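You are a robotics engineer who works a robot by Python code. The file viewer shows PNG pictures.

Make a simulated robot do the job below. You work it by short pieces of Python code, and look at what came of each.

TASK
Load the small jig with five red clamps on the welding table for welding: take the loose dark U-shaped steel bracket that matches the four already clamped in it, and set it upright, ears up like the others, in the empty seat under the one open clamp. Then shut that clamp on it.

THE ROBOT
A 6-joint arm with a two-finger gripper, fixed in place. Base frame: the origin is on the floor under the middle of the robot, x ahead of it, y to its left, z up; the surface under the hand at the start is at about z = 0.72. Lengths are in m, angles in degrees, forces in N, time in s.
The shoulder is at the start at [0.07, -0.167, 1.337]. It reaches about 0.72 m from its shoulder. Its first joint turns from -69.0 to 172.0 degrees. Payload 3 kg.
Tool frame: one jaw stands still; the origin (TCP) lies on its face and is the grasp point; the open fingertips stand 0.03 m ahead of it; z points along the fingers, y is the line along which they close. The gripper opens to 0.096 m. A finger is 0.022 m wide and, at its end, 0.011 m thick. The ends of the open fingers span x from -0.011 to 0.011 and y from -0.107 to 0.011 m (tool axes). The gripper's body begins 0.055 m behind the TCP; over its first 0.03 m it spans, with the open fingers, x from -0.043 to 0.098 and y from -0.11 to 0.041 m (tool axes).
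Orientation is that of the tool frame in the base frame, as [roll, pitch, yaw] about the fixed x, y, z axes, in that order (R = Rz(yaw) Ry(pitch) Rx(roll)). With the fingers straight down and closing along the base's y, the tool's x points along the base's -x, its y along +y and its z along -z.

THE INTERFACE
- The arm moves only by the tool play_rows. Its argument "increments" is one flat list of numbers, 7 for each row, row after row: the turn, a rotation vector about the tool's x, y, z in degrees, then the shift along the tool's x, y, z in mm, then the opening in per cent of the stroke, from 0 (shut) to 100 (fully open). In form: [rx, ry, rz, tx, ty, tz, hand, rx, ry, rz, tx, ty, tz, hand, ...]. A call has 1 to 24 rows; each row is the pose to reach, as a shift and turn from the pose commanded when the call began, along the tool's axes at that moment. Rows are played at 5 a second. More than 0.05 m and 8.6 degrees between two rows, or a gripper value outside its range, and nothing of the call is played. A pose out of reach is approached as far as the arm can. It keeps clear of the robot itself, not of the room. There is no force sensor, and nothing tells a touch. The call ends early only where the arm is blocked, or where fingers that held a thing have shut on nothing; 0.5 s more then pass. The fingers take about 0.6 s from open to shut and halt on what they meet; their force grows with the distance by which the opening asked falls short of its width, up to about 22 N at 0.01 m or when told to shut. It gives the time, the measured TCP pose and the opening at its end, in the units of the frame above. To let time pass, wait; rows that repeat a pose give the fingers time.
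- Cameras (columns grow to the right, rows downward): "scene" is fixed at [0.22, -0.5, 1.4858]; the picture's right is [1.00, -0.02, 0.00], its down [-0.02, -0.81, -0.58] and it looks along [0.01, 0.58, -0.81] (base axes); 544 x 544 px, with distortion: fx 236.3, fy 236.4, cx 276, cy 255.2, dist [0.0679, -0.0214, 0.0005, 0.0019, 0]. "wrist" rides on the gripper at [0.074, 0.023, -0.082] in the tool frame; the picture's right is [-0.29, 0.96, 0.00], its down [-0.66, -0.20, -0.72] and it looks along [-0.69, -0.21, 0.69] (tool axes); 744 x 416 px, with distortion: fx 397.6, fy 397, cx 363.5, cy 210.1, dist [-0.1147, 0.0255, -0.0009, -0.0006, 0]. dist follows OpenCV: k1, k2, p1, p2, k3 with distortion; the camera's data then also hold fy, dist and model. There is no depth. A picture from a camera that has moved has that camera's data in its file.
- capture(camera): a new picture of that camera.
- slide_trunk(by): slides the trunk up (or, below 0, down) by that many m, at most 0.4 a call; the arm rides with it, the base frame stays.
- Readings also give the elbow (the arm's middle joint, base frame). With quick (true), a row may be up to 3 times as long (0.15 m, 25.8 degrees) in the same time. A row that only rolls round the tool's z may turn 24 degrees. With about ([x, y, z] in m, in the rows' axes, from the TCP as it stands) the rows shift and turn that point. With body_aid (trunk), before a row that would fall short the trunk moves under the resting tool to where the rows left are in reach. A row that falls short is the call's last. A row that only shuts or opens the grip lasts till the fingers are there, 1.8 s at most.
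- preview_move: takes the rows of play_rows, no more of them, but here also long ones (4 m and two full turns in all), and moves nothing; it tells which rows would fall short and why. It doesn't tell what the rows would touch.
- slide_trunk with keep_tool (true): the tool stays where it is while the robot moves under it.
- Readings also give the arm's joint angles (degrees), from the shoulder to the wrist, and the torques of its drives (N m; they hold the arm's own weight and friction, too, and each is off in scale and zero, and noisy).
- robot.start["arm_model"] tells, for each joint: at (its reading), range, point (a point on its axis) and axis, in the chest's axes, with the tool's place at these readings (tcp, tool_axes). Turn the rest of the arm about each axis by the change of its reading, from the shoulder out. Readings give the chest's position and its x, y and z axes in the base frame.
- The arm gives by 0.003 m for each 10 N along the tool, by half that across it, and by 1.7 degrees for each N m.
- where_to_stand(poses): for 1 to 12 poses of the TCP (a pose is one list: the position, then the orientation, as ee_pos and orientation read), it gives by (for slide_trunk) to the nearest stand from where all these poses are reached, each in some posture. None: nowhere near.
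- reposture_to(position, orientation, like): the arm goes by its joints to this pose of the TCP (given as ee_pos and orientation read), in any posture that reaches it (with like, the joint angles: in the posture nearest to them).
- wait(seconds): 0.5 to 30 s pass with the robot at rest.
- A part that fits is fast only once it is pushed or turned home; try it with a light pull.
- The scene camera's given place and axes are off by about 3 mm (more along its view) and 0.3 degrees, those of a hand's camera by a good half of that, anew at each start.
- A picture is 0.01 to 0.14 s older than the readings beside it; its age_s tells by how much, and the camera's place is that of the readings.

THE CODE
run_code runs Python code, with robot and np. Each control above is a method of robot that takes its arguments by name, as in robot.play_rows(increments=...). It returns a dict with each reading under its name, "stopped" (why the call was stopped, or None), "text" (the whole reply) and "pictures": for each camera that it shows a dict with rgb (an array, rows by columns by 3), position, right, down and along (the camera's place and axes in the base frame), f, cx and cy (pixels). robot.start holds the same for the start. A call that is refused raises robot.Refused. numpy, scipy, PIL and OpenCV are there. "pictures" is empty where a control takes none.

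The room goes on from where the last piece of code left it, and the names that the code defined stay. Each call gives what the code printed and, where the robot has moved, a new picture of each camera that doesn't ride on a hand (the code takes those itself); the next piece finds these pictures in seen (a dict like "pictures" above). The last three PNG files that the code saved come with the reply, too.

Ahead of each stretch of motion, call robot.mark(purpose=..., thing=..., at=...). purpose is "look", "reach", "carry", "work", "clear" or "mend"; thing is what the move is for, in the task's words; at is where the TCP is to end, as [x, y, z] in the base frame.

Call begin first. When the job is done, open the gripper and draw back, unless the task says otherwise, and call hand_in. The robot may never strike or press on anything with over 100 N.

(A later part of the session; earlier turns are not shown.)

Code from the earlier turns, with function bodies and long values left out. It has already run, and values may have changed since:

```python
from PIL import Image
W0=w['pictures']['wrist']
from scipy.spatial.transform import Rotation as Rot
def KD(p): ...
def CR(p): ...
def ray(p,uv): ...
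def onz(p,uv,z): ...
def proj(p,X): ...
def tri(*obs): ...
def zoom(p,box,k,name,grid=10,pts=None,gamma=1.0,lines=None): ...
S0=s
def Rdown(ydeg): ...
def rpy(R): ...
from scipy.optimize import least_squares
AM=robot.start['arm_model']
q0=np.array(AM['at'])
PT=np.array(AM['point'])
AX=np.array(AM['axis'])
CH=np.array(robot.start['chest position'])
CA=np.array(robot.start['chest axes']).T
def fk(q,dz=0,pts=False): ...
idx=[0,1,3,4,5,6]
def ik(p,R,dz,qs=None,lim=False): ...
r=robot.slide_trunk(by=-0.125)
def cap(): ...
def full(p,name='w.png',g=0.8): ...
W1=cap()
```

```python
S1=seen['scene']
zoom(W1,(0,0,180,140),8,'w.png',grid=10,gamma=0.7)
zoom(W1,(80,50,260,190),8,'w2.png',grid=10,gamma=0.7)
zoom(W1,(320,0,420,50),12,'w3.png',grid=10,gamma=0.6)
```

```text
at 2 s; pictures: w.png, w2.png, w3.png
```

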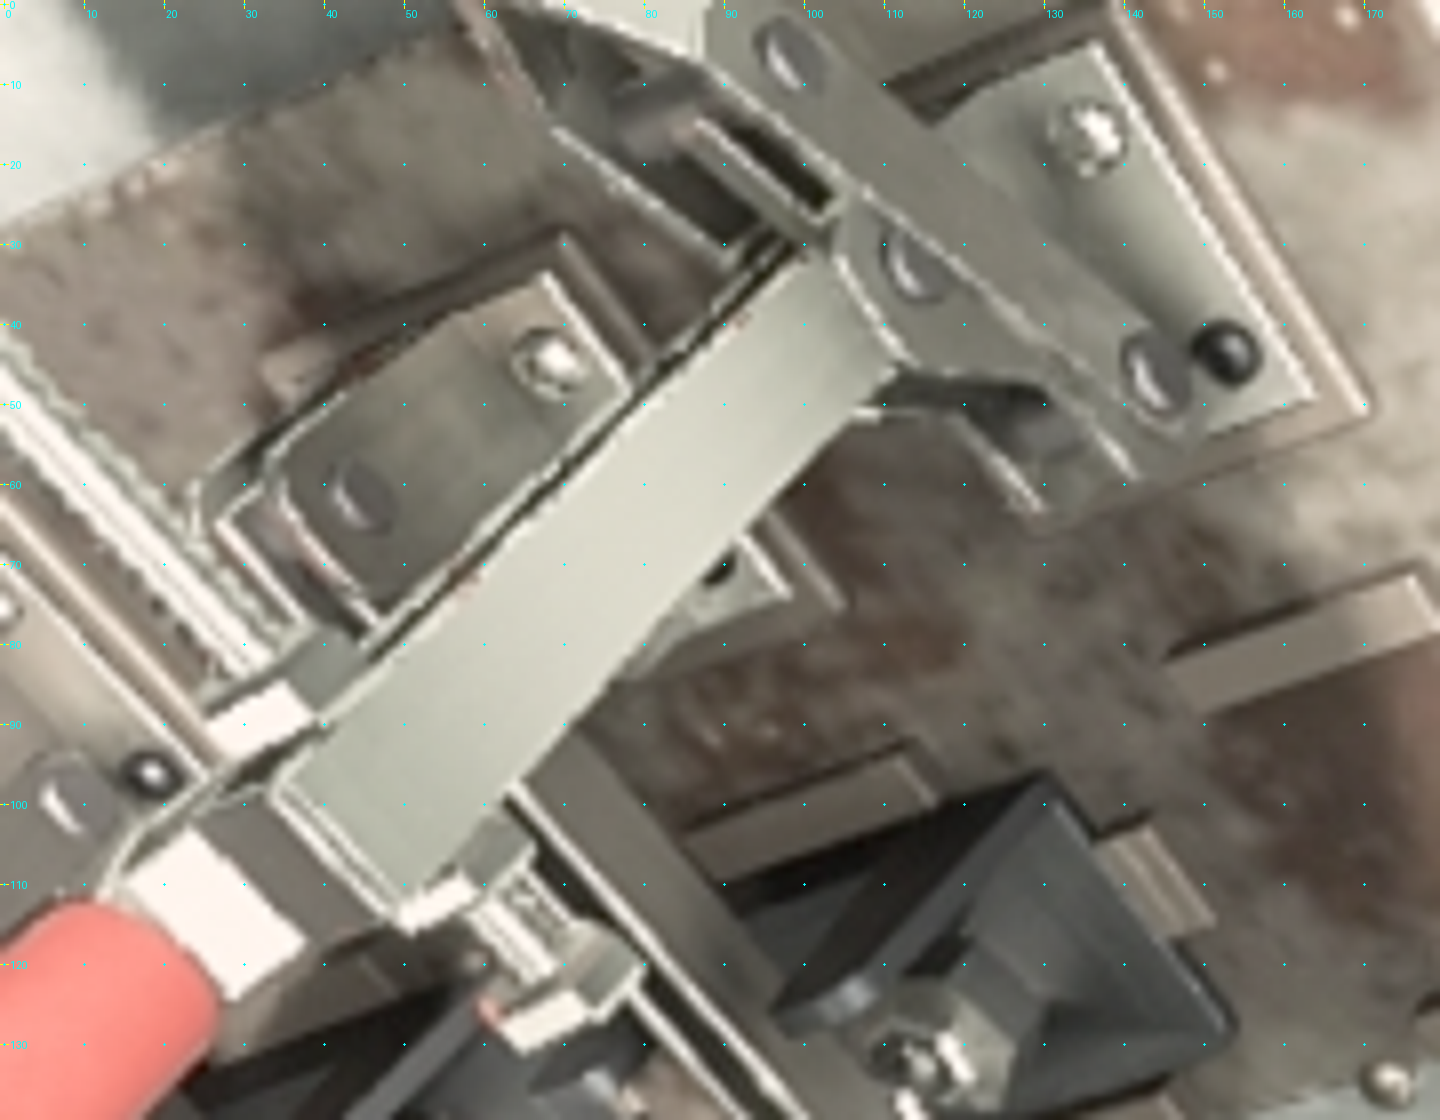

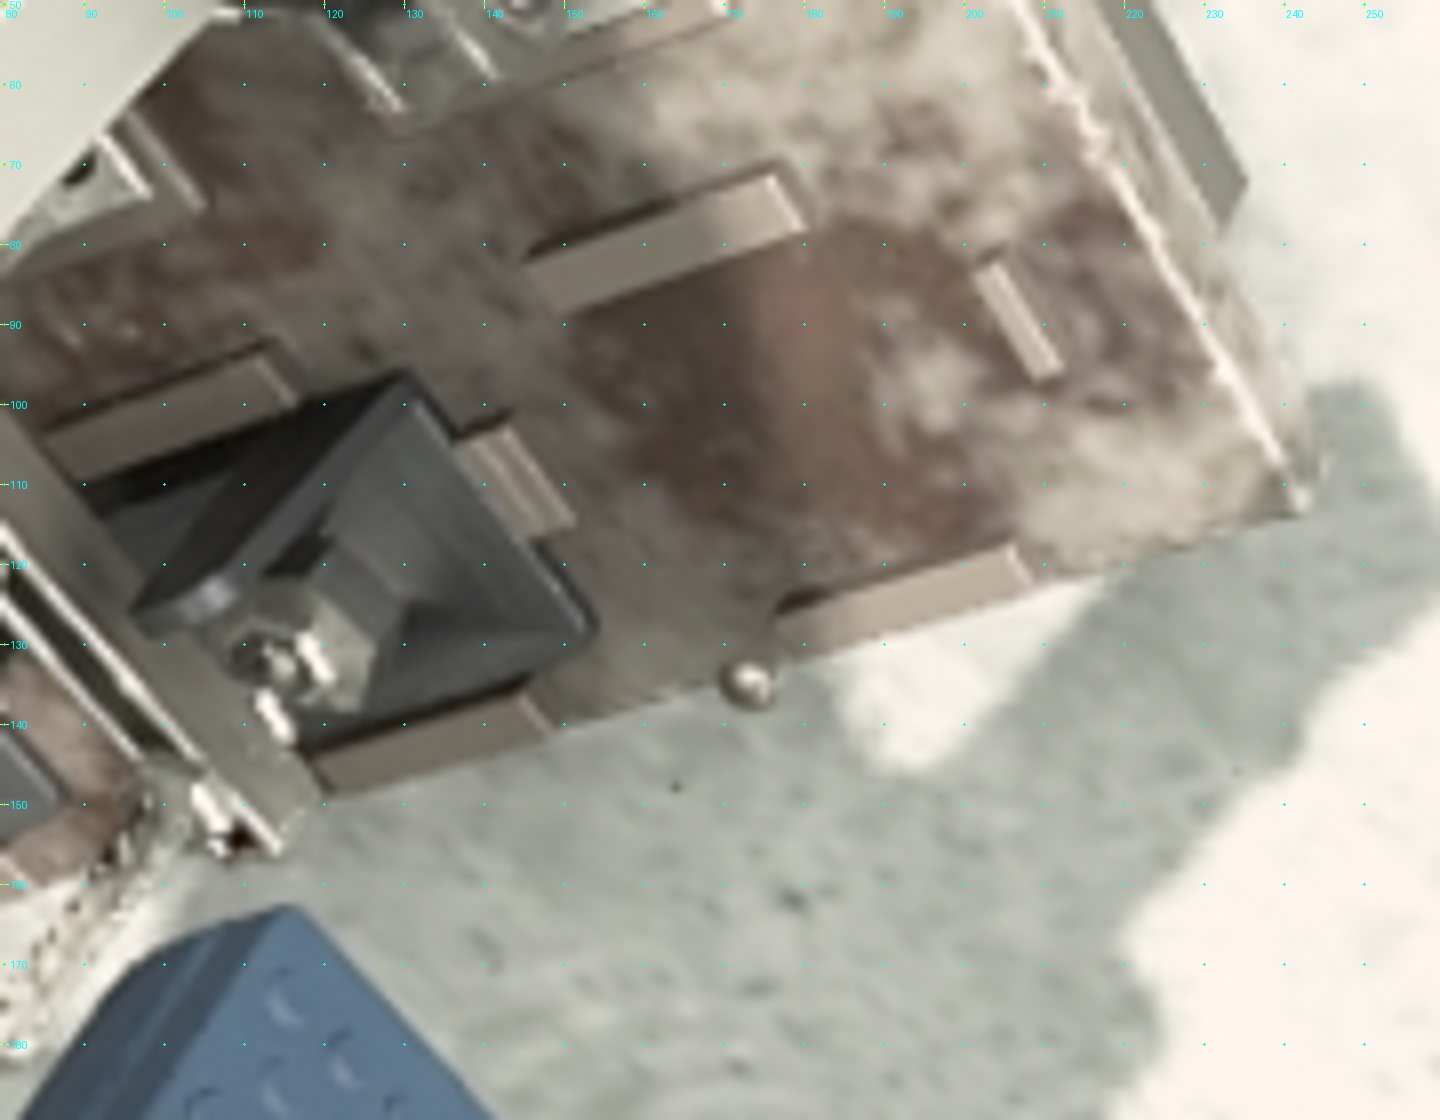

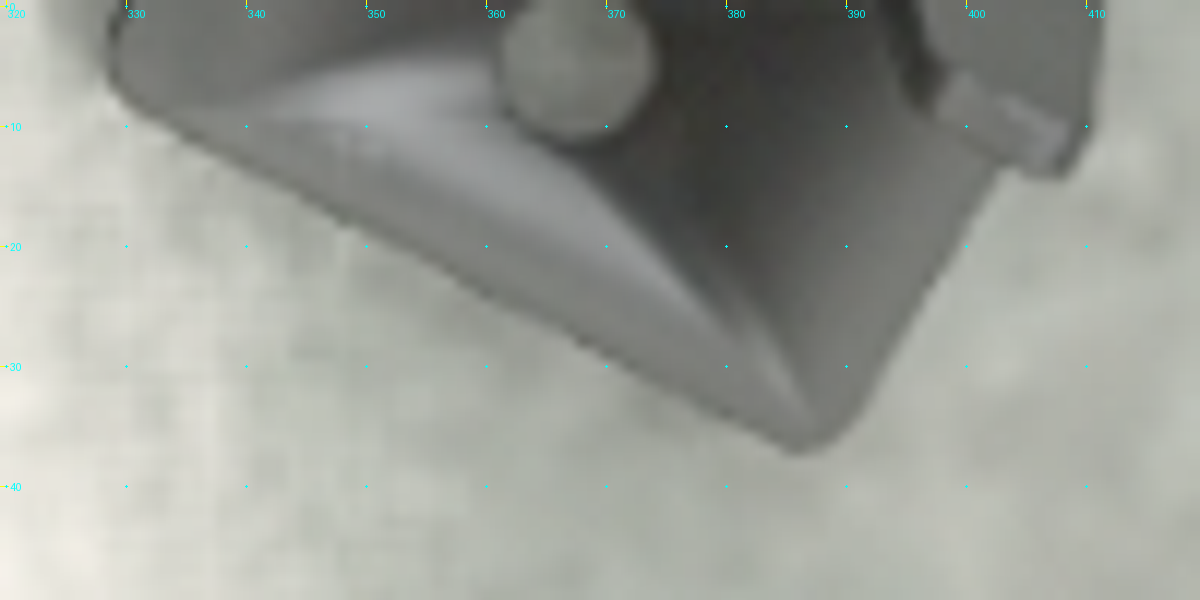

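```python
obs={'A1':((204.2,10.9),(144.6,82.4)),'A2':((228,2.3),(176.4,71.4)),'A3':((230.4,7.3),(180.2,78.2)),'A4':((206.7,15.9),(149,88.9)),
'B1':((223.4,47.8),(176.4,126.8)),'B2':((247.5,40.2),(206,117.6)),'B3':((249.3,44.2),(208.9,122.6)),
'E1':((246.2,11.9),(201.4,83.3)),'E3':((252.9,22.2),(212.3,96)),
'plate':((273.5,37.5),(242.5,113.5)),
'br2 c+x':((205.3,50),(153.5,128.5)),'br2 c-x':((190,23),(130,97)),
'ear+y hl':((174.5,39.3),(105,124)),'ear-y hl':((150,48.5),(73.5,134.5)),
'sp2top':((157.3,78),(80.5,179)),'foot':((168,18),(70.5,124)),'ball':((219.3,56),(173,135)),
'piv2':((77,15),(8,100)),'screw3':((105,23),(18.5,96))}
for k,(a,b) in obs.items(): print(k,tri((W0,a),(W1,b)), onz(W1,b,0.745))
for uv in [(327.5,7),(387.5,39),(367.3,4.5),(403,13.5)]: print(uv,onz(W1,uv,0.724))
print('ear tip',tri((W1,(403.5,10)),(S0,(349,314))))
print('hole',tri((W1,(367.3,4.5)),(S0,(348.3,323.8))))
zoom(W1,(0,90,150,215),9,'w.png',grid=10,gamma=0.6)
zoom(W0,(0,0,160,80),9,'w2.png',grid=10,gamma=0.7)
zoom(S1,(320,345,385,402),18,'a.png',grid=5)
```

```text
A1 (array([ 0.4572, -0.3783,  0.7471]), [array([-0.3, -0.3]), array([0.4, 0.3])]) [ 0.4576 -0.38    0.745 ]
A2 (array([ 0.4582, -0.3564,  0.7447]), [array([-0.1, -0.1]), array([0.2, 0.1])]) [ 0.458  -0.3563  0.745 ]
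A3 (array([ 0.4622, -0.3558,  0.7463]), [array([-0., -0.]), array([0.1, 0. ])]) [ 0.4626 -0.3566  0.745 ]
A4 (array([ 0.4616, -0.3783,  0.7474]), [array([-0.2, -0.1]), array([0.2, 0.2])]) [ 0.4623 -0.3802  0.745 ]
B1 (array([ 0.4921, -0.3798,  0.7456]), [array([-0., -0.]), array([0., 0.])]) [ 0.4924 -0.3803  0.745 ]
B2 (array([ 0.4922, -0.3556,  0.7465]), [array([-0.4, -0.3]), array([0.6, 0.3])]) [ 0.4925 -0.3568  0.745 ]
B3 (array([ 0.4959, -0.3556,  0.747 ]), [array([-0.4, -0.2]), array([0.6, 0.3])]) [ 0.4966 -0.3571  0.745 ]
E1 (array([ 0.4698, -0.3452,  0.7461]), [array([-0.3, -0.2]), array([0.5, 0.3])]) [ 0.4699 -0.3459  0.745 ]
E3 (array([ 0.4799, -0.3441,  0.7451]), [array([-0.1, -0.1]), array([0.2, 0.1])]) [ 0.4799 -0.3442  0.745 ]
plate (array([ 0.4993, -0.3342,  0.741 ]), [array([0., 0.]), array([-0., -0.])]) [ 0.4974 -0.3321  0.745 ]
br2 c+x (array([ 0.4893, -0.3979,  0.7432]), [array([-0., -0.]), array([0.1, 0. ])]) [ 0.4885 -0.3965  0.745 ]
br2 c-x (array([ 0.4634, -0.3975,  0.7432]), [array([0.2, 0.2]), array([-0.3, -0.2])]) [ 0.463  -0.3959  0.745 ]
ear+y hl (array([ 0.4648, -0.4043,  0.769 ]), [array([-0.1, -0.1]), array([0.2, 0.1])]) [ 0.4742 -0.4272  0.745 ]
ear-y hl (array([ 0.4639, -0.4283,  0.7706]), [array([-0.4, -0.4]), array([0.6, 0.4])]) [ 0.4736 -0.4562  0.745 ]
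sp2top (array([ 0.4804, -0.4208,  0.7972]), [array([-0.6, -0.5]), array([0.9, 0.6])]) [ 0.5087 -0.4843  0.745 ]
foot (array([ 0.4375, -0.3678,  0.8237]), [array([0.2, 0.2]), array([-0.3, -0.2])]) [ 0.4659 -0.4514  0.745 ]
ball (array([ 0.4993, -0.3896,  0.7412]), [array([0., 0.]), array([-0., -0.])]) [ 0.4974 -0.3867  0.745 ]
piv2 (array([ 0.4302, -0.4919,  0.7374]), [array([8.3, 6.6]), array([-12.2,  -7.4])]) [ 0.4359 -0.4794  0.745 ]
screw3 (array([ 0.4365, -0.4698,  0.7447]), [array([-0.2, -0.2]), array([0.3, 0.2])]) [ 0.4362 -0.4694  0.745 ]
(327.5, 7) [ 0.4577 -0.2601  0.724 ]
(387.5, 39) [ 0.4866 -0.2316  0.724 ]
(367.3, 4.5) [ 0.4631 -0.2376  0.724 ]
(403, 13.5) [ 0.4741 -0.2189  0.724 ]
ear tip (array([ 0.4557, -0.218 ,  0.7685]), [array([-0.5, -1.5]), array([ 0.2, -0. ])])
hole (array([ 0.4587, -0.2367,  0.7336]), [array([-0.7, -2.4]), array([ 0.4, -0. ])])
at 2 s; pictures: w.png, w2.png, a.png
```

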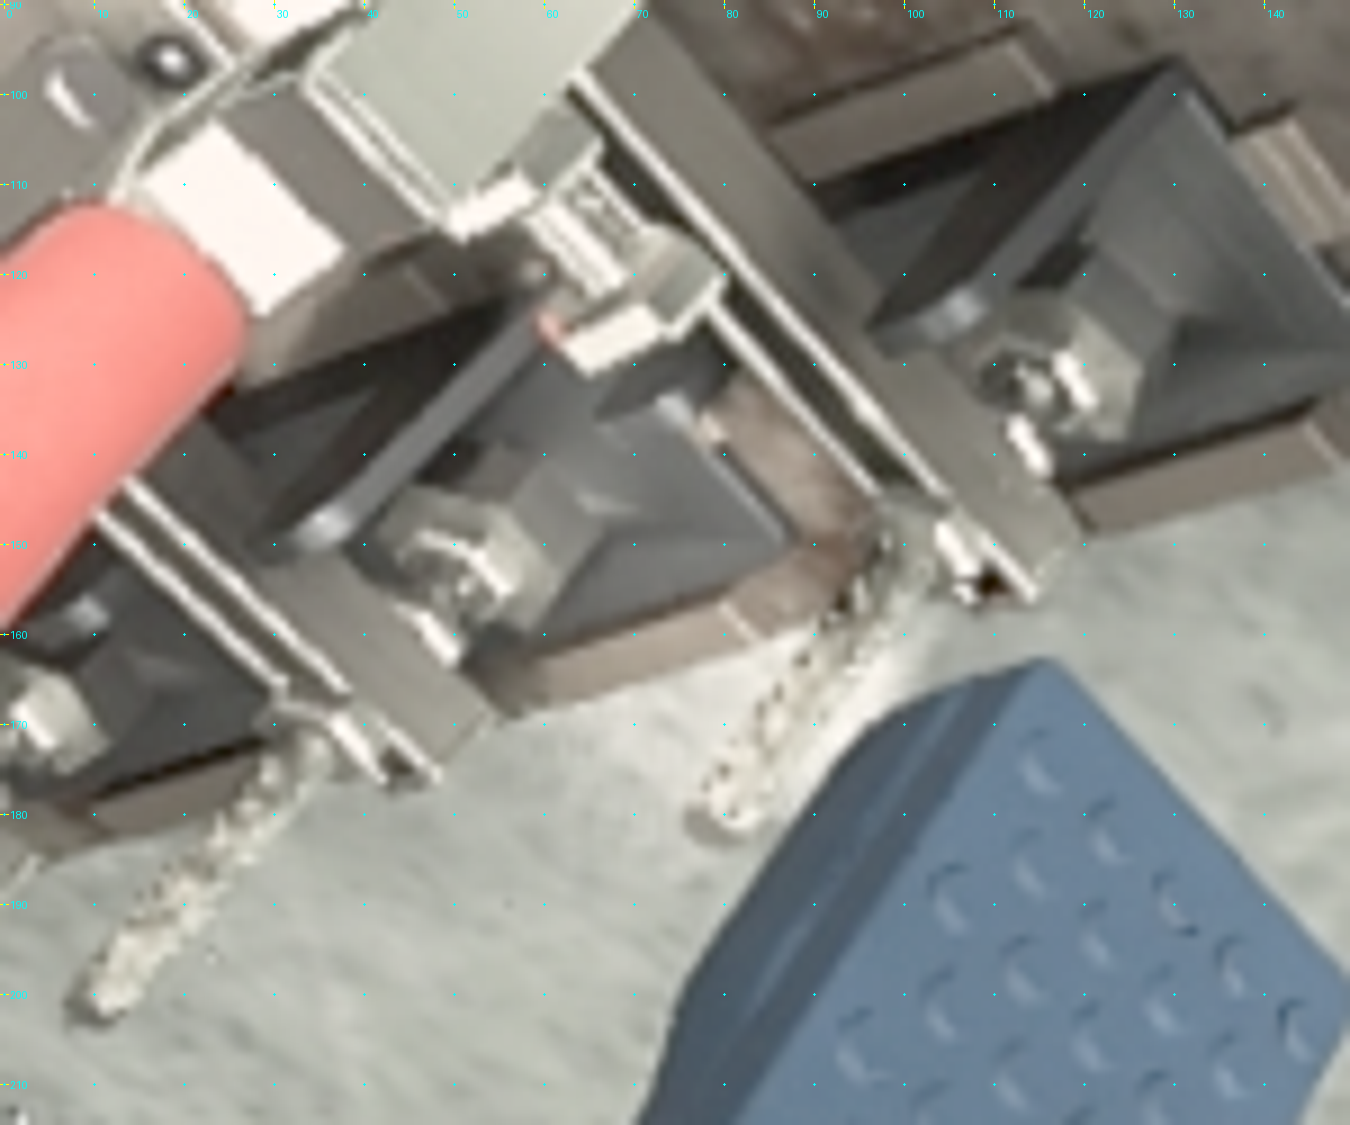

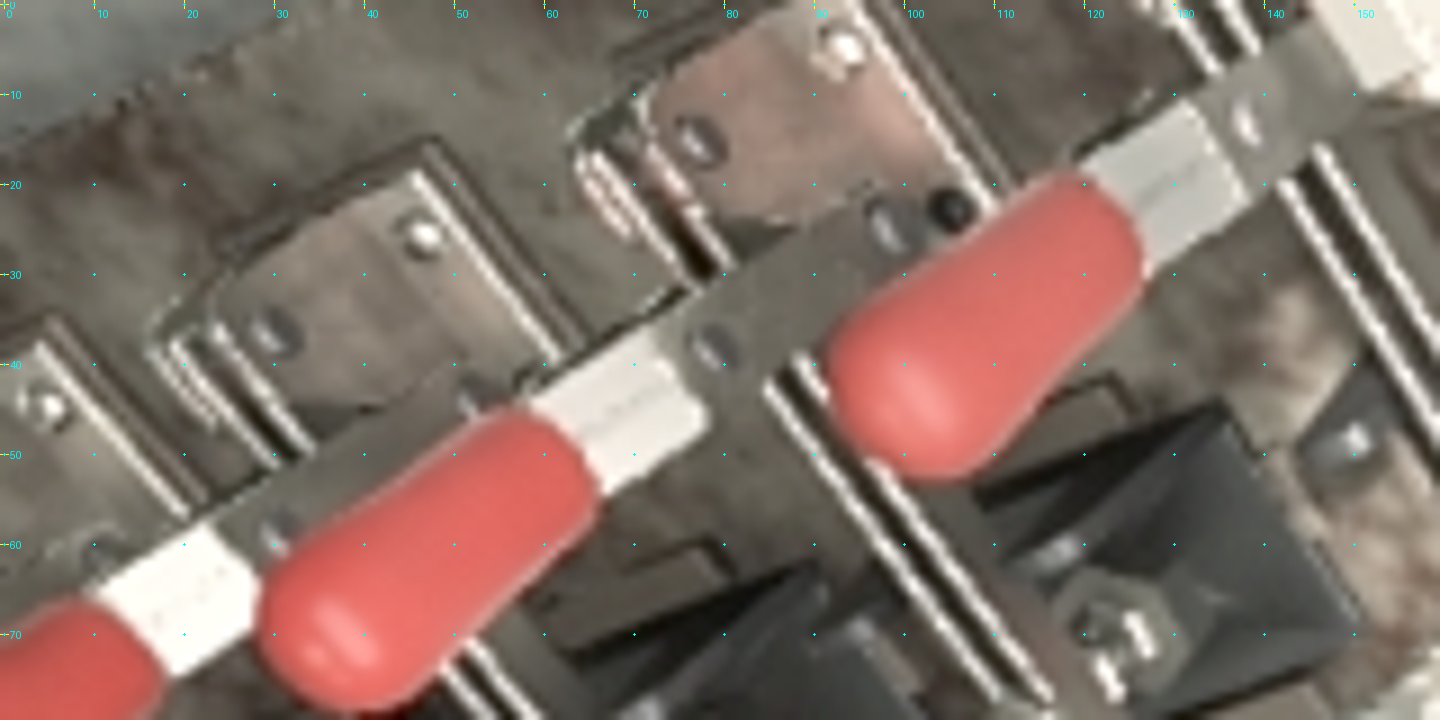

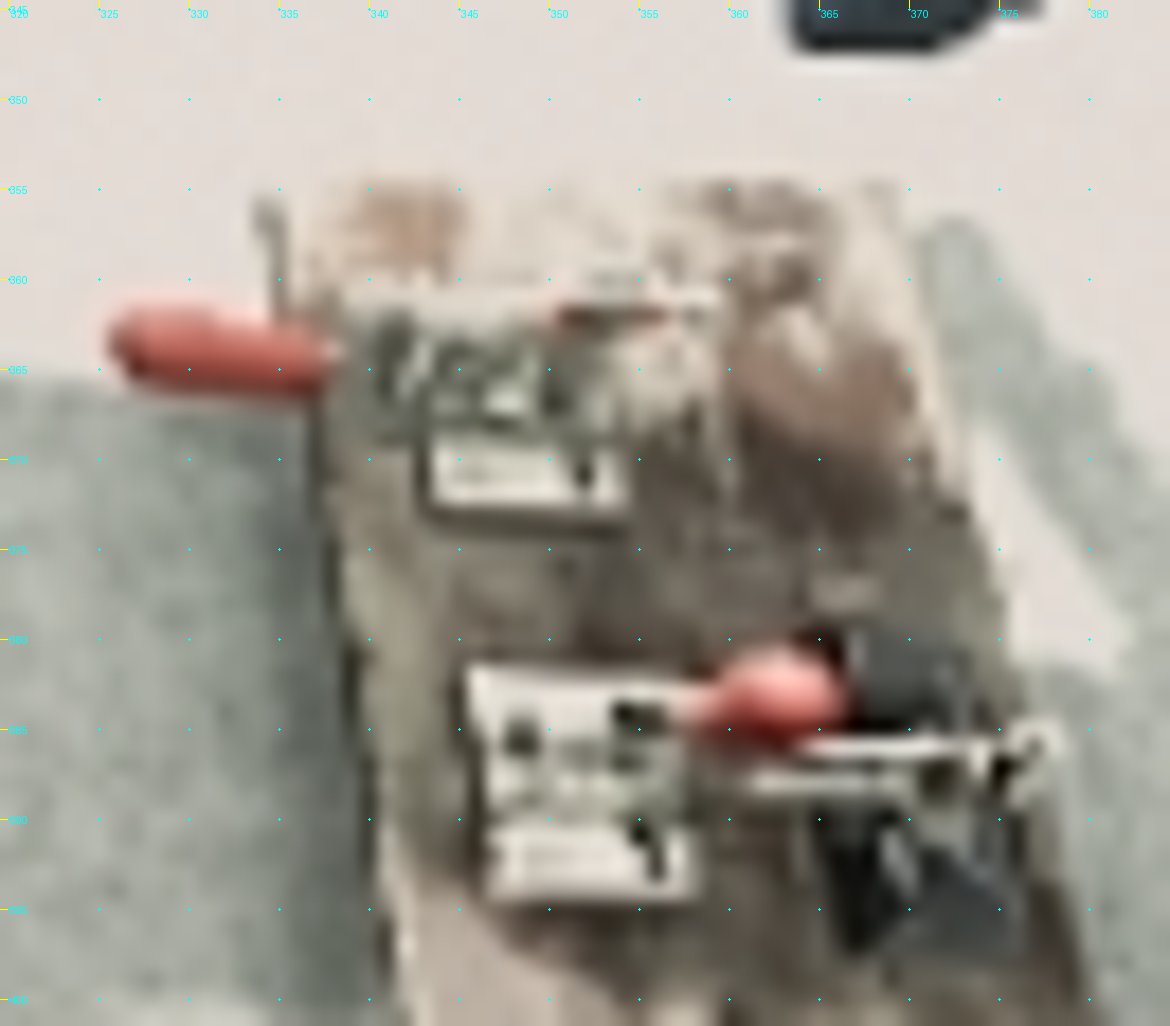

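```python
st=r
def pose(r=None):
    r=r or st
    return np.array(r['ee_pos'],float),Rot.from_euler('xyz',r['orientation'],degrees=True).as_matrix()
P1,R1=pose()
def intool(p,uv,P,R,ax,val):
    o,d=ray(p,uv);o=R.T@(o-P);d=R.T@d;return o+d*(val-o[ax])/d[ax]
print('cam in tool',R1.T@(W1['position']-P1))
for uv in [(361,90),(369,88),(392,85),(410,145),(428,215),(445,322),(357,290),(374,330),(115,163),(108,164),(74,205),(2,345)]:
    print(uv,intool(W1,uv,P1,R1,0,0.011))
for uv in [(0,372),(250,346),(475,317),(535,360),(550,415)]:
    print('body',uv,intool(W1,uv,P1,R1,2,-0.055))
def Rlean(yd,lean):
    # hand leans to the tool's -x side (fingers point toward +x side)
    return Rdown(yd)@Rot.from_euler('y',lean,degrees=True).as_matrix()
print(Rlean(180,20))
for dz in [-0.125,-0.15]:
  for lean in [15,20]:
    print(dz,lean)
    for tip,yd in [([0.455,-0.225,0.733],134.6),([0.455,-0.225,0.79],134.6),([0.464,-0.365,0.80],180),([0.464,-0.365,0.755],180)]:
        R=Rlean(yd,lean); q,e=ik(np.array(tip)-0.03*R[:,2],R,dz); print('  ',tip,np.round(q),round(e,1))
```

```text
cam in tool [ 0.0728  0.0227 -0.0825]
(361, 90) [0.011  0.0029 0.0335]
(369, 88) [0.011  0.0056 0.0334]
(392, 85) [0.011  0.0131 0.0313]
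(410, 145) [ 0.011   0.016  -0.0011]
(428, 215) [ 0.011   0.0178 -0.0259]
(445, 322) [ 0.011   0.018  -0.0506]
(357, 290) [ 0.011   0.0024 -0.0413]
(374, 330) [ 0.011   0.0056 -0.0501]
(115, 163) [ 0.011  -0.098   0.0337]
(108, 164) [ 0.011  -0.1023  0.0347]
(74, 205) [ 0.011  -0.1064  0.0131]
(2, 345) [ 0.011  -0.0976 -0.0422]
body (0, 372) [ 0.0205 -0.074  -0.055 ]
body (250, 346) [ 0.0205 -0.0125 -0.055 ]
body (475, 317) [ 0.0197  0.023  -0.055 ]
body (535, 360) [-0.0001  0.0319 -0.055 ]
body (550, 415) [-0.0383  0.0368 -0.055 ]
[[-0.     -1.     -0.    ]
 [-0.9397  0.     -0.342 ]
 [ 0.342   0.     -0.9397]]
-0.125 15
   [0.455, -0.225, 0.733] [ 34.  -5.   0.  46. -14. -91. -40.] 0.0
   [0.455, -0.225, 0.79] [  32.   -5.    0.   61.  -15. -104.  -44.] 0.0
   [0.464, -0.365, 0.8] [ 26.  13.   0.  70.  -3. -95. -96.] 0.0
   [0.464, -0.365, 0.755] [ 27.  12.   0.  59.  -4. -85. -95.] 0.0
-0.125 20
   [0.455, -0.225, 0.733] [ 40.  -6.   0.  33. -17. -89. -38.] 0.0
   [0.455, -0.225, 0.79] [  36.   -7.    0.   53.  -19. -104.  -42.] 0.0
   [0.464, -0.365, 0.8] [ 26.  10.   0.  69. -11. -94. -95.] 0.0
   [0.464, -0.365, 0.755] [ 26.   9.   0.  58. -12. -84. -93.] 0.0
-0.15 15
   [0.455, -0.225, 0.733] [ 32.  -5.   0.  54. -14. -97. -42.] 0.0
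   [0.455, -0.225, 0.79] [  32.   -6.    0.   66.  -15. -109.  -45.] 0.0
   [0.464, -0.365, 0.8] [  27.   14.    0.   74.   -3. -100.  -97.] 0.0
   [0.464, -0.365, 0.755] [ 26.  13.   0.  65.  -4. -91. -96.] 0.0
-0.15 20
   [0.455, -0.225, 0.733] [ 37.  -6.   0.  44. -18. -96. -40.] 0.0
   [0.455, -0.225, 0.79] [  36.   -7.    0.   59.  -19. -109.  -44.] 0.0
   [0.464, -0.365, 0.8] [ 26.  11.   0.  74. -10. -98. -96.] 0.0
   [0.464, -0.365, 0.755] [ 26.  10.   0.  65. -11. -89. -94.] 0.0
at 2 s; pictures: none, as the robot has not moved
```

```python
from scipy.spatial.transform import Slerp
hand=100.
def rows_for(poses,base=None):
    P,R=base or pose(); out=[]
    for p,Rt,h in poses:
        out+=list(Rot.from_matrix(R.T@Rt).as_rotvec(degrees=True))+list(R.T@(np.array(p)-P)*1000)+[float(h)]
    return [float(x) for x in out]
def play(poses,**kw):
    global st,hand
    st=robot.play_rows(increments=rows_for(poses),**kw); hand=poses[-1][2]
    P,R=pose()
    print('stopped',st['stopped'],'pos',P,'tip',P+0.03*R[:,2],'w',st['gripper_width'],'err mm',np.round((P-poses[-1][0])*1000,1),'deg',np.round(Rot.from_matrix(R@poses[-1][1].T).as_rotvec(degrees=True),2))
    print(st['joint angles'],st['joint torques'],st['clock'])
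    return st
def ease(n): 
    t=np.arange(1,n+1)/n; return 0.5-0.5*np.cos(np.pi*t)
def line(p1,R1_,h1,n,start=None):
    P,R=start[:2] if start else pose(); h0=start[2] if start else hand
    sl=Slerp([0,1],Rot.from_matrix([R,R1_]))
    return [(P+(np.array(p1)-P)*s,sl(min(s,1)).as_matrix(),h0+(h1-h0)*s) for s in ease(n)]
def u2(a): return np.array([np.cos(np.radians(a)),np.sin(np.radians(a)),0])
LEAN=18
Rg=Rlean(134.6,LEAN)
tipg=np.array([0.4536,-0.2269,0.735])+0.007*u2(134.6)
pre=tipg-(0.03+0.05)*Rg[:,2]
print(pre,ik(pre,Rg,-0.125))
path=line(pre,Rg,25,10)
print(robot.preview_move(increments=rows_for(path))['text'])
robot.mark(purpose='reach',thing='loose dark U-shaped steel bracket',at=[float(x) for x in tipg-0.03*Rg[:,2]])
play(path)
W2=cap(); P2,R2=pose(); full(W2)
print('cam in tool',R2.T@(W2['position']-P2))
```

```text
[ 0.4663 -0.2046  0.8111] (array([  35.5513,   -7.6673,    0.    ,   52.3262,  -17.9219, -101.8945,
        -40.9291]), np.float64(1.7293477853552903e-13))
every row is in reach
stopped None pos [ 0.4652 -0.2021  0.8107] tip [ 0.4586 -0.2086  0.7822] w 0.0233 err mm [-1.1  2.5 -0.4] deg [-0.07 -0.07 -0.07]
[34.8, -8.1, 0.0, 53.3, -18.3, -102.1, -40.7] [14.44, 0.34, 1.82, 5.52, -0.93, -0.07, 0.26] 5.4
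cam in tool [ 0.0747  0.0229 -0.082 ]
at 5 s; pictures: scene, w.png
```

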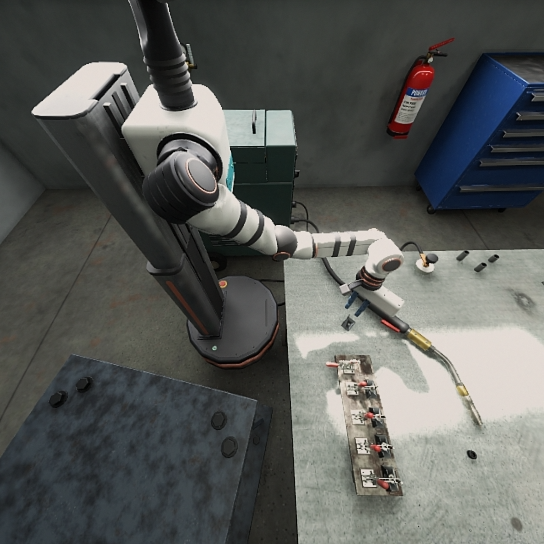

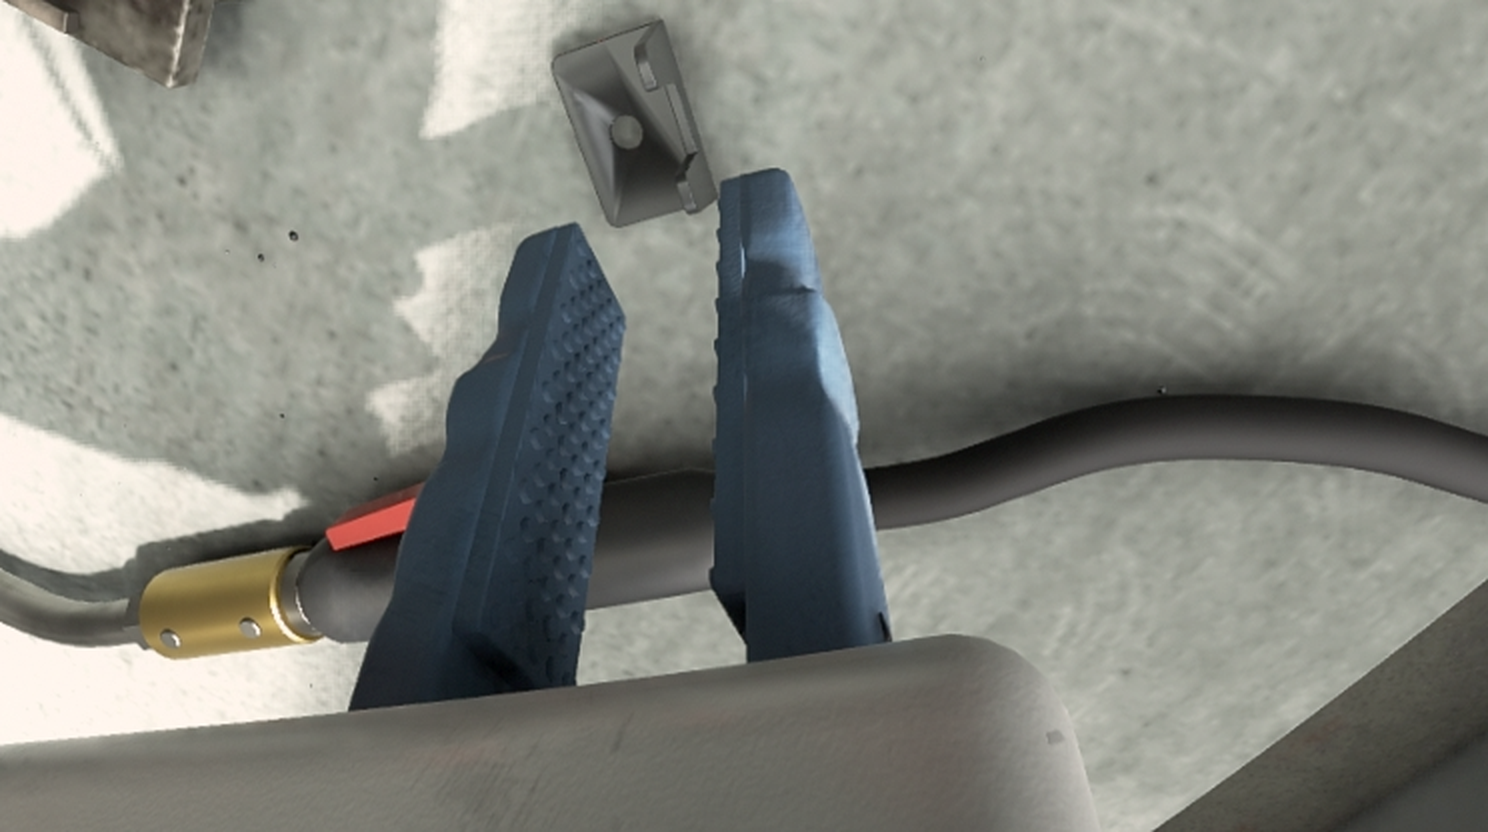

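```python
zoom(W2,(265,0,385,125),10,'w.png',grid=10,gamma=0.7)
c=robot.capture(camera='wrist'); print(c.keys()); print(c['pictures']['wrist']['position'],W2['position'])
print(R2.T@CR(W2)); print(R1.T@CR(W1))
print(st['text'])
print(fk(np.array(st['joint angles']),-0.125))
zoom(W2,(0,0,170,140),8,'w2.png',grid=10)
zoom(W1,(280,100,330,150),12,'w3.png',grid=10)
```

```text
dict_keys(['stopped', 'text', 'taken', 'pictures'])
[ 0.4164 -0.2177  0.9117] [ 0.4164 -0.2177  0.9117]
[[-0.2945 -0.659  -0.6921]
 [ 0.9556 -0.2052 -0.2113]
 [-0.0028 -0.7236  0.6902]]
[[-0.2943 -0.6611 -0.6902]
 [ 0.9557 -0.2038 -0.2123]
 [-0.0003 -0.7221  0.6918]]
clock: 5.4
ee_pos: [0.4652, -0.2021, 0.8107]
orientation: [-179.9, -18.0, -135.5]
gripper_width: 0.0233
joint angles: [34.8, -8.1, 0.0, 53.3, -18.3, -102.1, -40.7]
joint torques: [14.44, 0.34, 1.82, 5.52, -0.93, -0.07, 0.26]
elbow: [0.2423, -0.13, 1.0158]
joints allow a turn about the tool's z of: [210.0, -130.0]
trunk travel left (down, up): [-0.79, 0.15]
chest position: [0.0022, -0.001, 1.2121]
chest axes: [[1.0, 0.0, -0.001], [0.0, 1.0, 0.0011], [0.001, -0.0011, 1.0]]
(array([ 0.4639, -0.2017,  0.8101]), array([[-0.6789, -0.7008, -0.2189],
       [-0.6664,  0.7133, -0.2168],
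       [ 0.3081, -0.0013, -0.9514]]))
at 5 s; pictures: w.png, w2.png, w3.png
```

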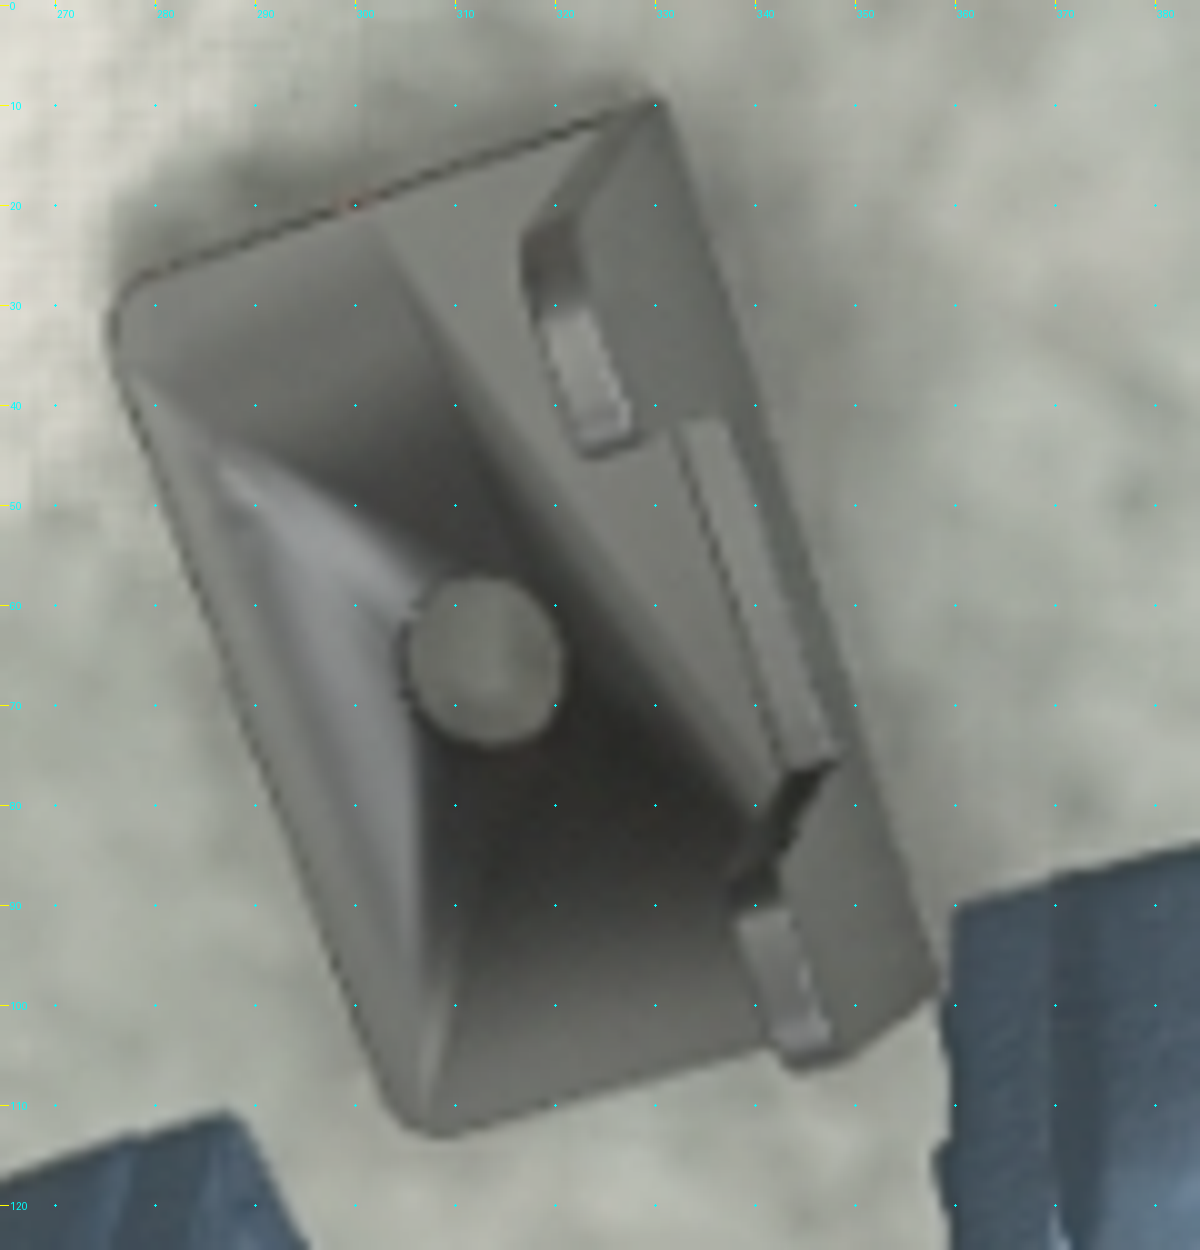

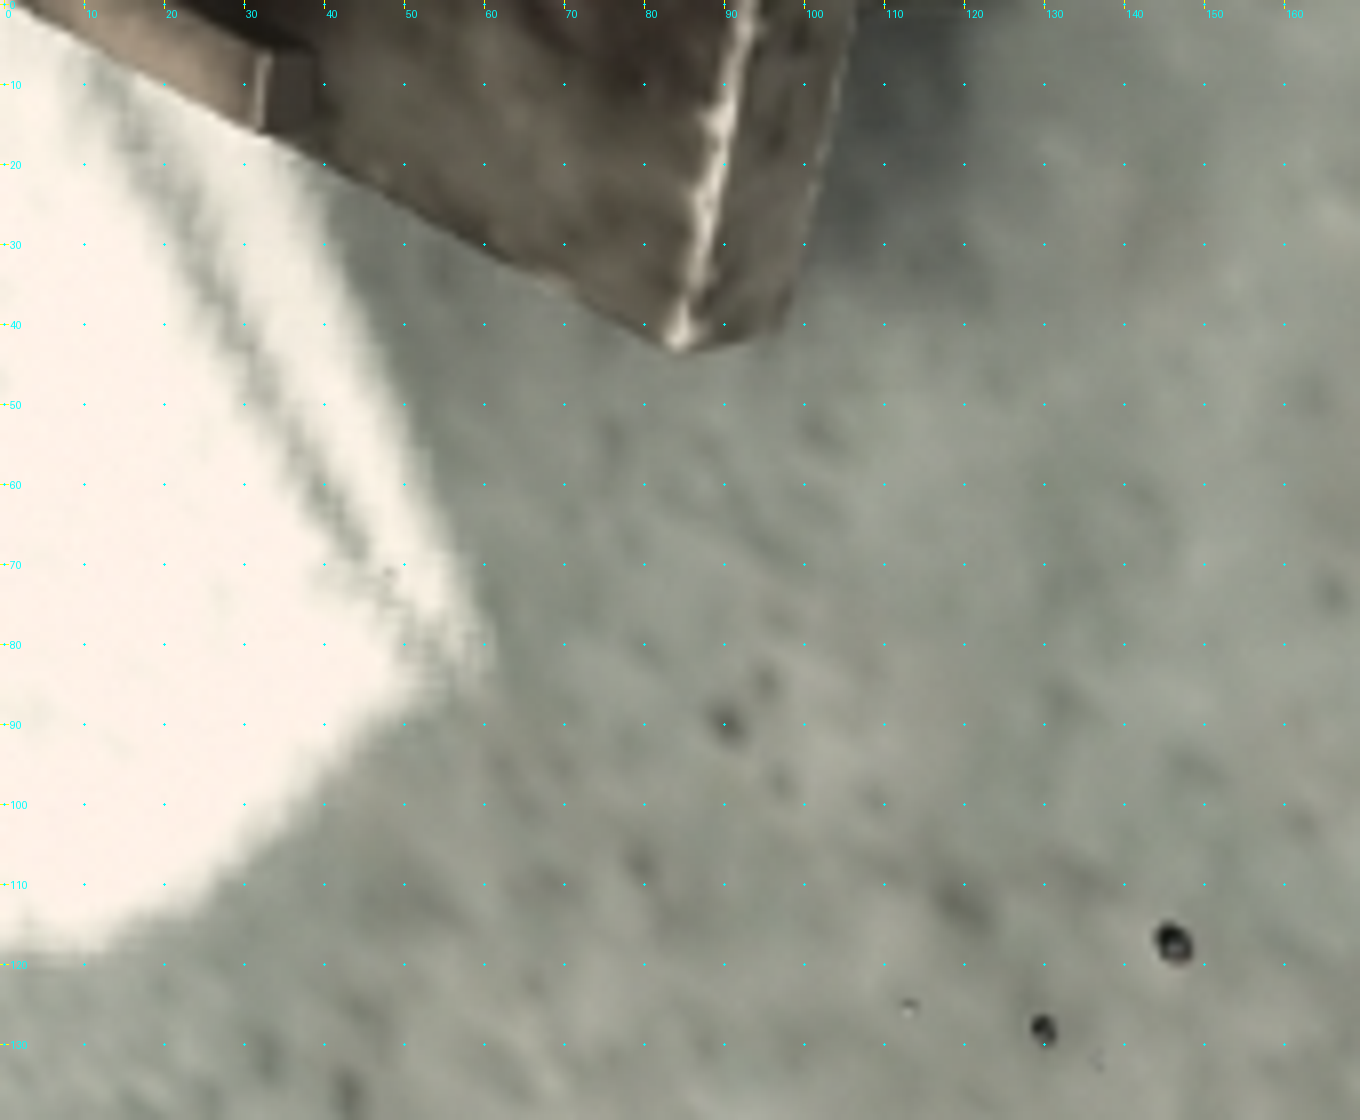

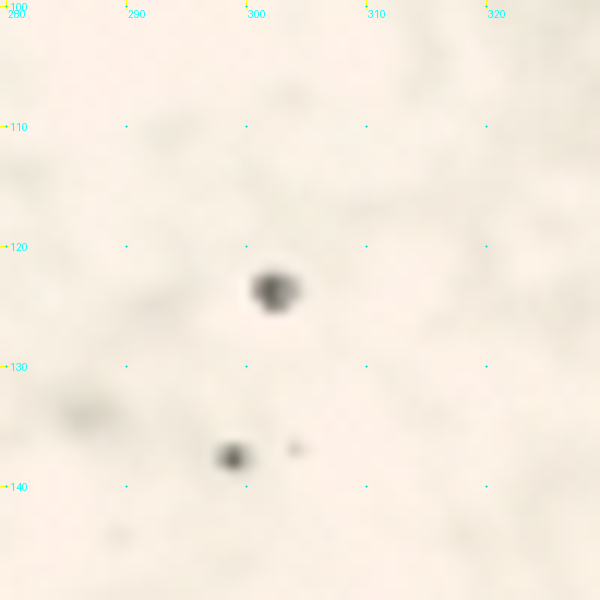

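```python
print('spatter1',tri((W1,(302.4,123.8)),(W2,(146.2,117.3)),(W0,(318,50.7))))
print('spatter2',tri((W1,(299,137.6)),(W2,(130,128.2)),(W0,(315,63.5))))
print('spatter3',tri((W1,(646.5,104.3)),(W2,(580.5,195)),(W0,(581.3,35.3))))
print('plate',tri((W1,(242.5,113.5)),(W2,(84,43)),(W0,(273.5,37.5))))
print('B3',tri((W1,(208.9,122.6)),(W2,(31.5,16)),(W0,(249.3,44.2))))
print('hole',tri((W1,(367.3,4.5)),(W2,(313,65.6))))
print('ear',tri((W1,(403.3,10)),(W2,(343,97))))
cs={'fl':(273.5,28.5),'fr':(305,114.5),'wl':(330.7,9),'wr':(358.7,98.3),'hole':(313,65.6)}
X={k:onz(W2,v,0.7225 if k[0]!='w' else 0.721) for k,v in cs.items()}
print(X)
for a,b in [('fl','fr'),('wl','wr'),('fl','wl'),('fr','wr')]:
    d=X[b]-X[a]; print(a,b,np.linalg.norm(d[:2]),np.degrees(np.arctan2(d[1],d[0])))
d=X['wr']-X['wl'];d[2]=0; e=d/np.linalg.norm(d); n=np.array([-e[1],e[0],0]); m=(X['wr']+X['wl'])/2
def onplane(p,uv,m,n):
    o,d=ray(p,uv); return o+d*((m-o)@n)/(d@n)
for uv in [(322,21),(323.5,30),(328,41),(328.5,44),(336.5,41.5),(348,75),(342,86),(343.3,90),(348,104),(349.5,105)]:
    Y=onplane(W2,uv,m,n); print(uv,'s',round((Y-m)@e,4),'z',round(Y[2],4), '| at z .75:',round((onz(W2,uv,.75)-m)@e,4),round((onz(W2,uv,.75)-m)@n,4))
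print(m)
```

```text
spatter1 (array([ 0.5273, -0.3054,  0.7262]), [array([-0.6, -0.2]), array([1.2, 3.8]), array([-1.4, -1.1])])
spatter2 (array([ 0.5396, -0.3136,  0.7235]), [array([-0.6,  0. ]), array([1.6, 3.8]), array([-1.5, -1.1])])
spatter3 (array([ 0.4433, -0.1753,  0.9066]), [array([12.5, 34.9]), array([163.2, 571.1]), array([-83.7, -70.4])])
plate (array([ 0.497 , -0.3329,  0.7448]), [array([-1.3, -0.3]), array([0.5, 4.1]), array([-0.5, -1.2])])
B3 (array([ 0.4935, -0.3536,  0.7514]), [array([-0.7,  0.3]), array([0.9, 3.6]), array([-0.8, -1.4])])
hole (array([ 0.4551, -0.2358,  0.7503]), [array([-0.8,  0.7]), array([1.3, 0.1])])
ear (array([ 0.452 , -0.2188,  0.7814]), [array([-1.7,  0.8]), array([2.3, 0.9])])
{'fl': array([ 0.4556, -0.2627,  0.7225]), 'fr': array([ 0.4852, -0.2331,  0.7225]), 'wl': array([ 0.4361, -0.2432,  0.721 ]), 'wr': array([ 0.4655, -0.2136,  0.721 ]), 'hole': array([ 0.4619, -0.2395,  0.7225])}
fl fr 0.04184802714166955 45.0081152478366
wl wr 0.0417127109345182 45.22522469969987
fl wl 0.027538175906406212 134.89749653144304
fr wr 0.027696307848563997 135.1786786685669
(322, 21) s -0.0172 z 0.7486 | at z .75: -0.0172 0.0003
(323.5, 30) s -0.0139 z 0.7513 | at z .75: -0.0139 -0.0003
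(328, 41) s -0.0095 z 0.7496 | at z .75: -0.0096 0.0001
(328.5, 44) s -0.0085 z 0.7505 | at z .75: -0.0085 -0.0001
(336.5, 41.5) s -0.0075 z 0.732 | at z .75: -0.0084 0.0032
(348, 75) s 0.0077 z 0.7299 | at z .75: 0.005 0.0035
(342, 86) s 0.0084 z 0.7508 | at z .75: 0.0085 -0.0002
(343.3, 90) s 0.0101 z 0.7508 | at z .75: 0.0102 -0.0002
(348, 104) s 0.0161 z 0.7505 | at z .75: 0.0162 -0.0001
(349.5, 105) s 0.0171 z 0.7481 | at z .75: 0.0168 0.0004
[ 0.4508 -0.2284  0.721 ]
at 5 s; pictures: none, as the robot has not moved
```

```python
zoom(W1,(85,150,165,220),12,'w.png',grid=10,gamma=0.7)
zoom(W2,(250,100,330,175),12,'w2.png',grid=10,gamma=0.7)
zoom(W1,(345,75,425,160),12,'w3.png',grid=10,gamma=0.7)
```

```text
at 5 s; pictures: w.png, w2.png, w3.png
```

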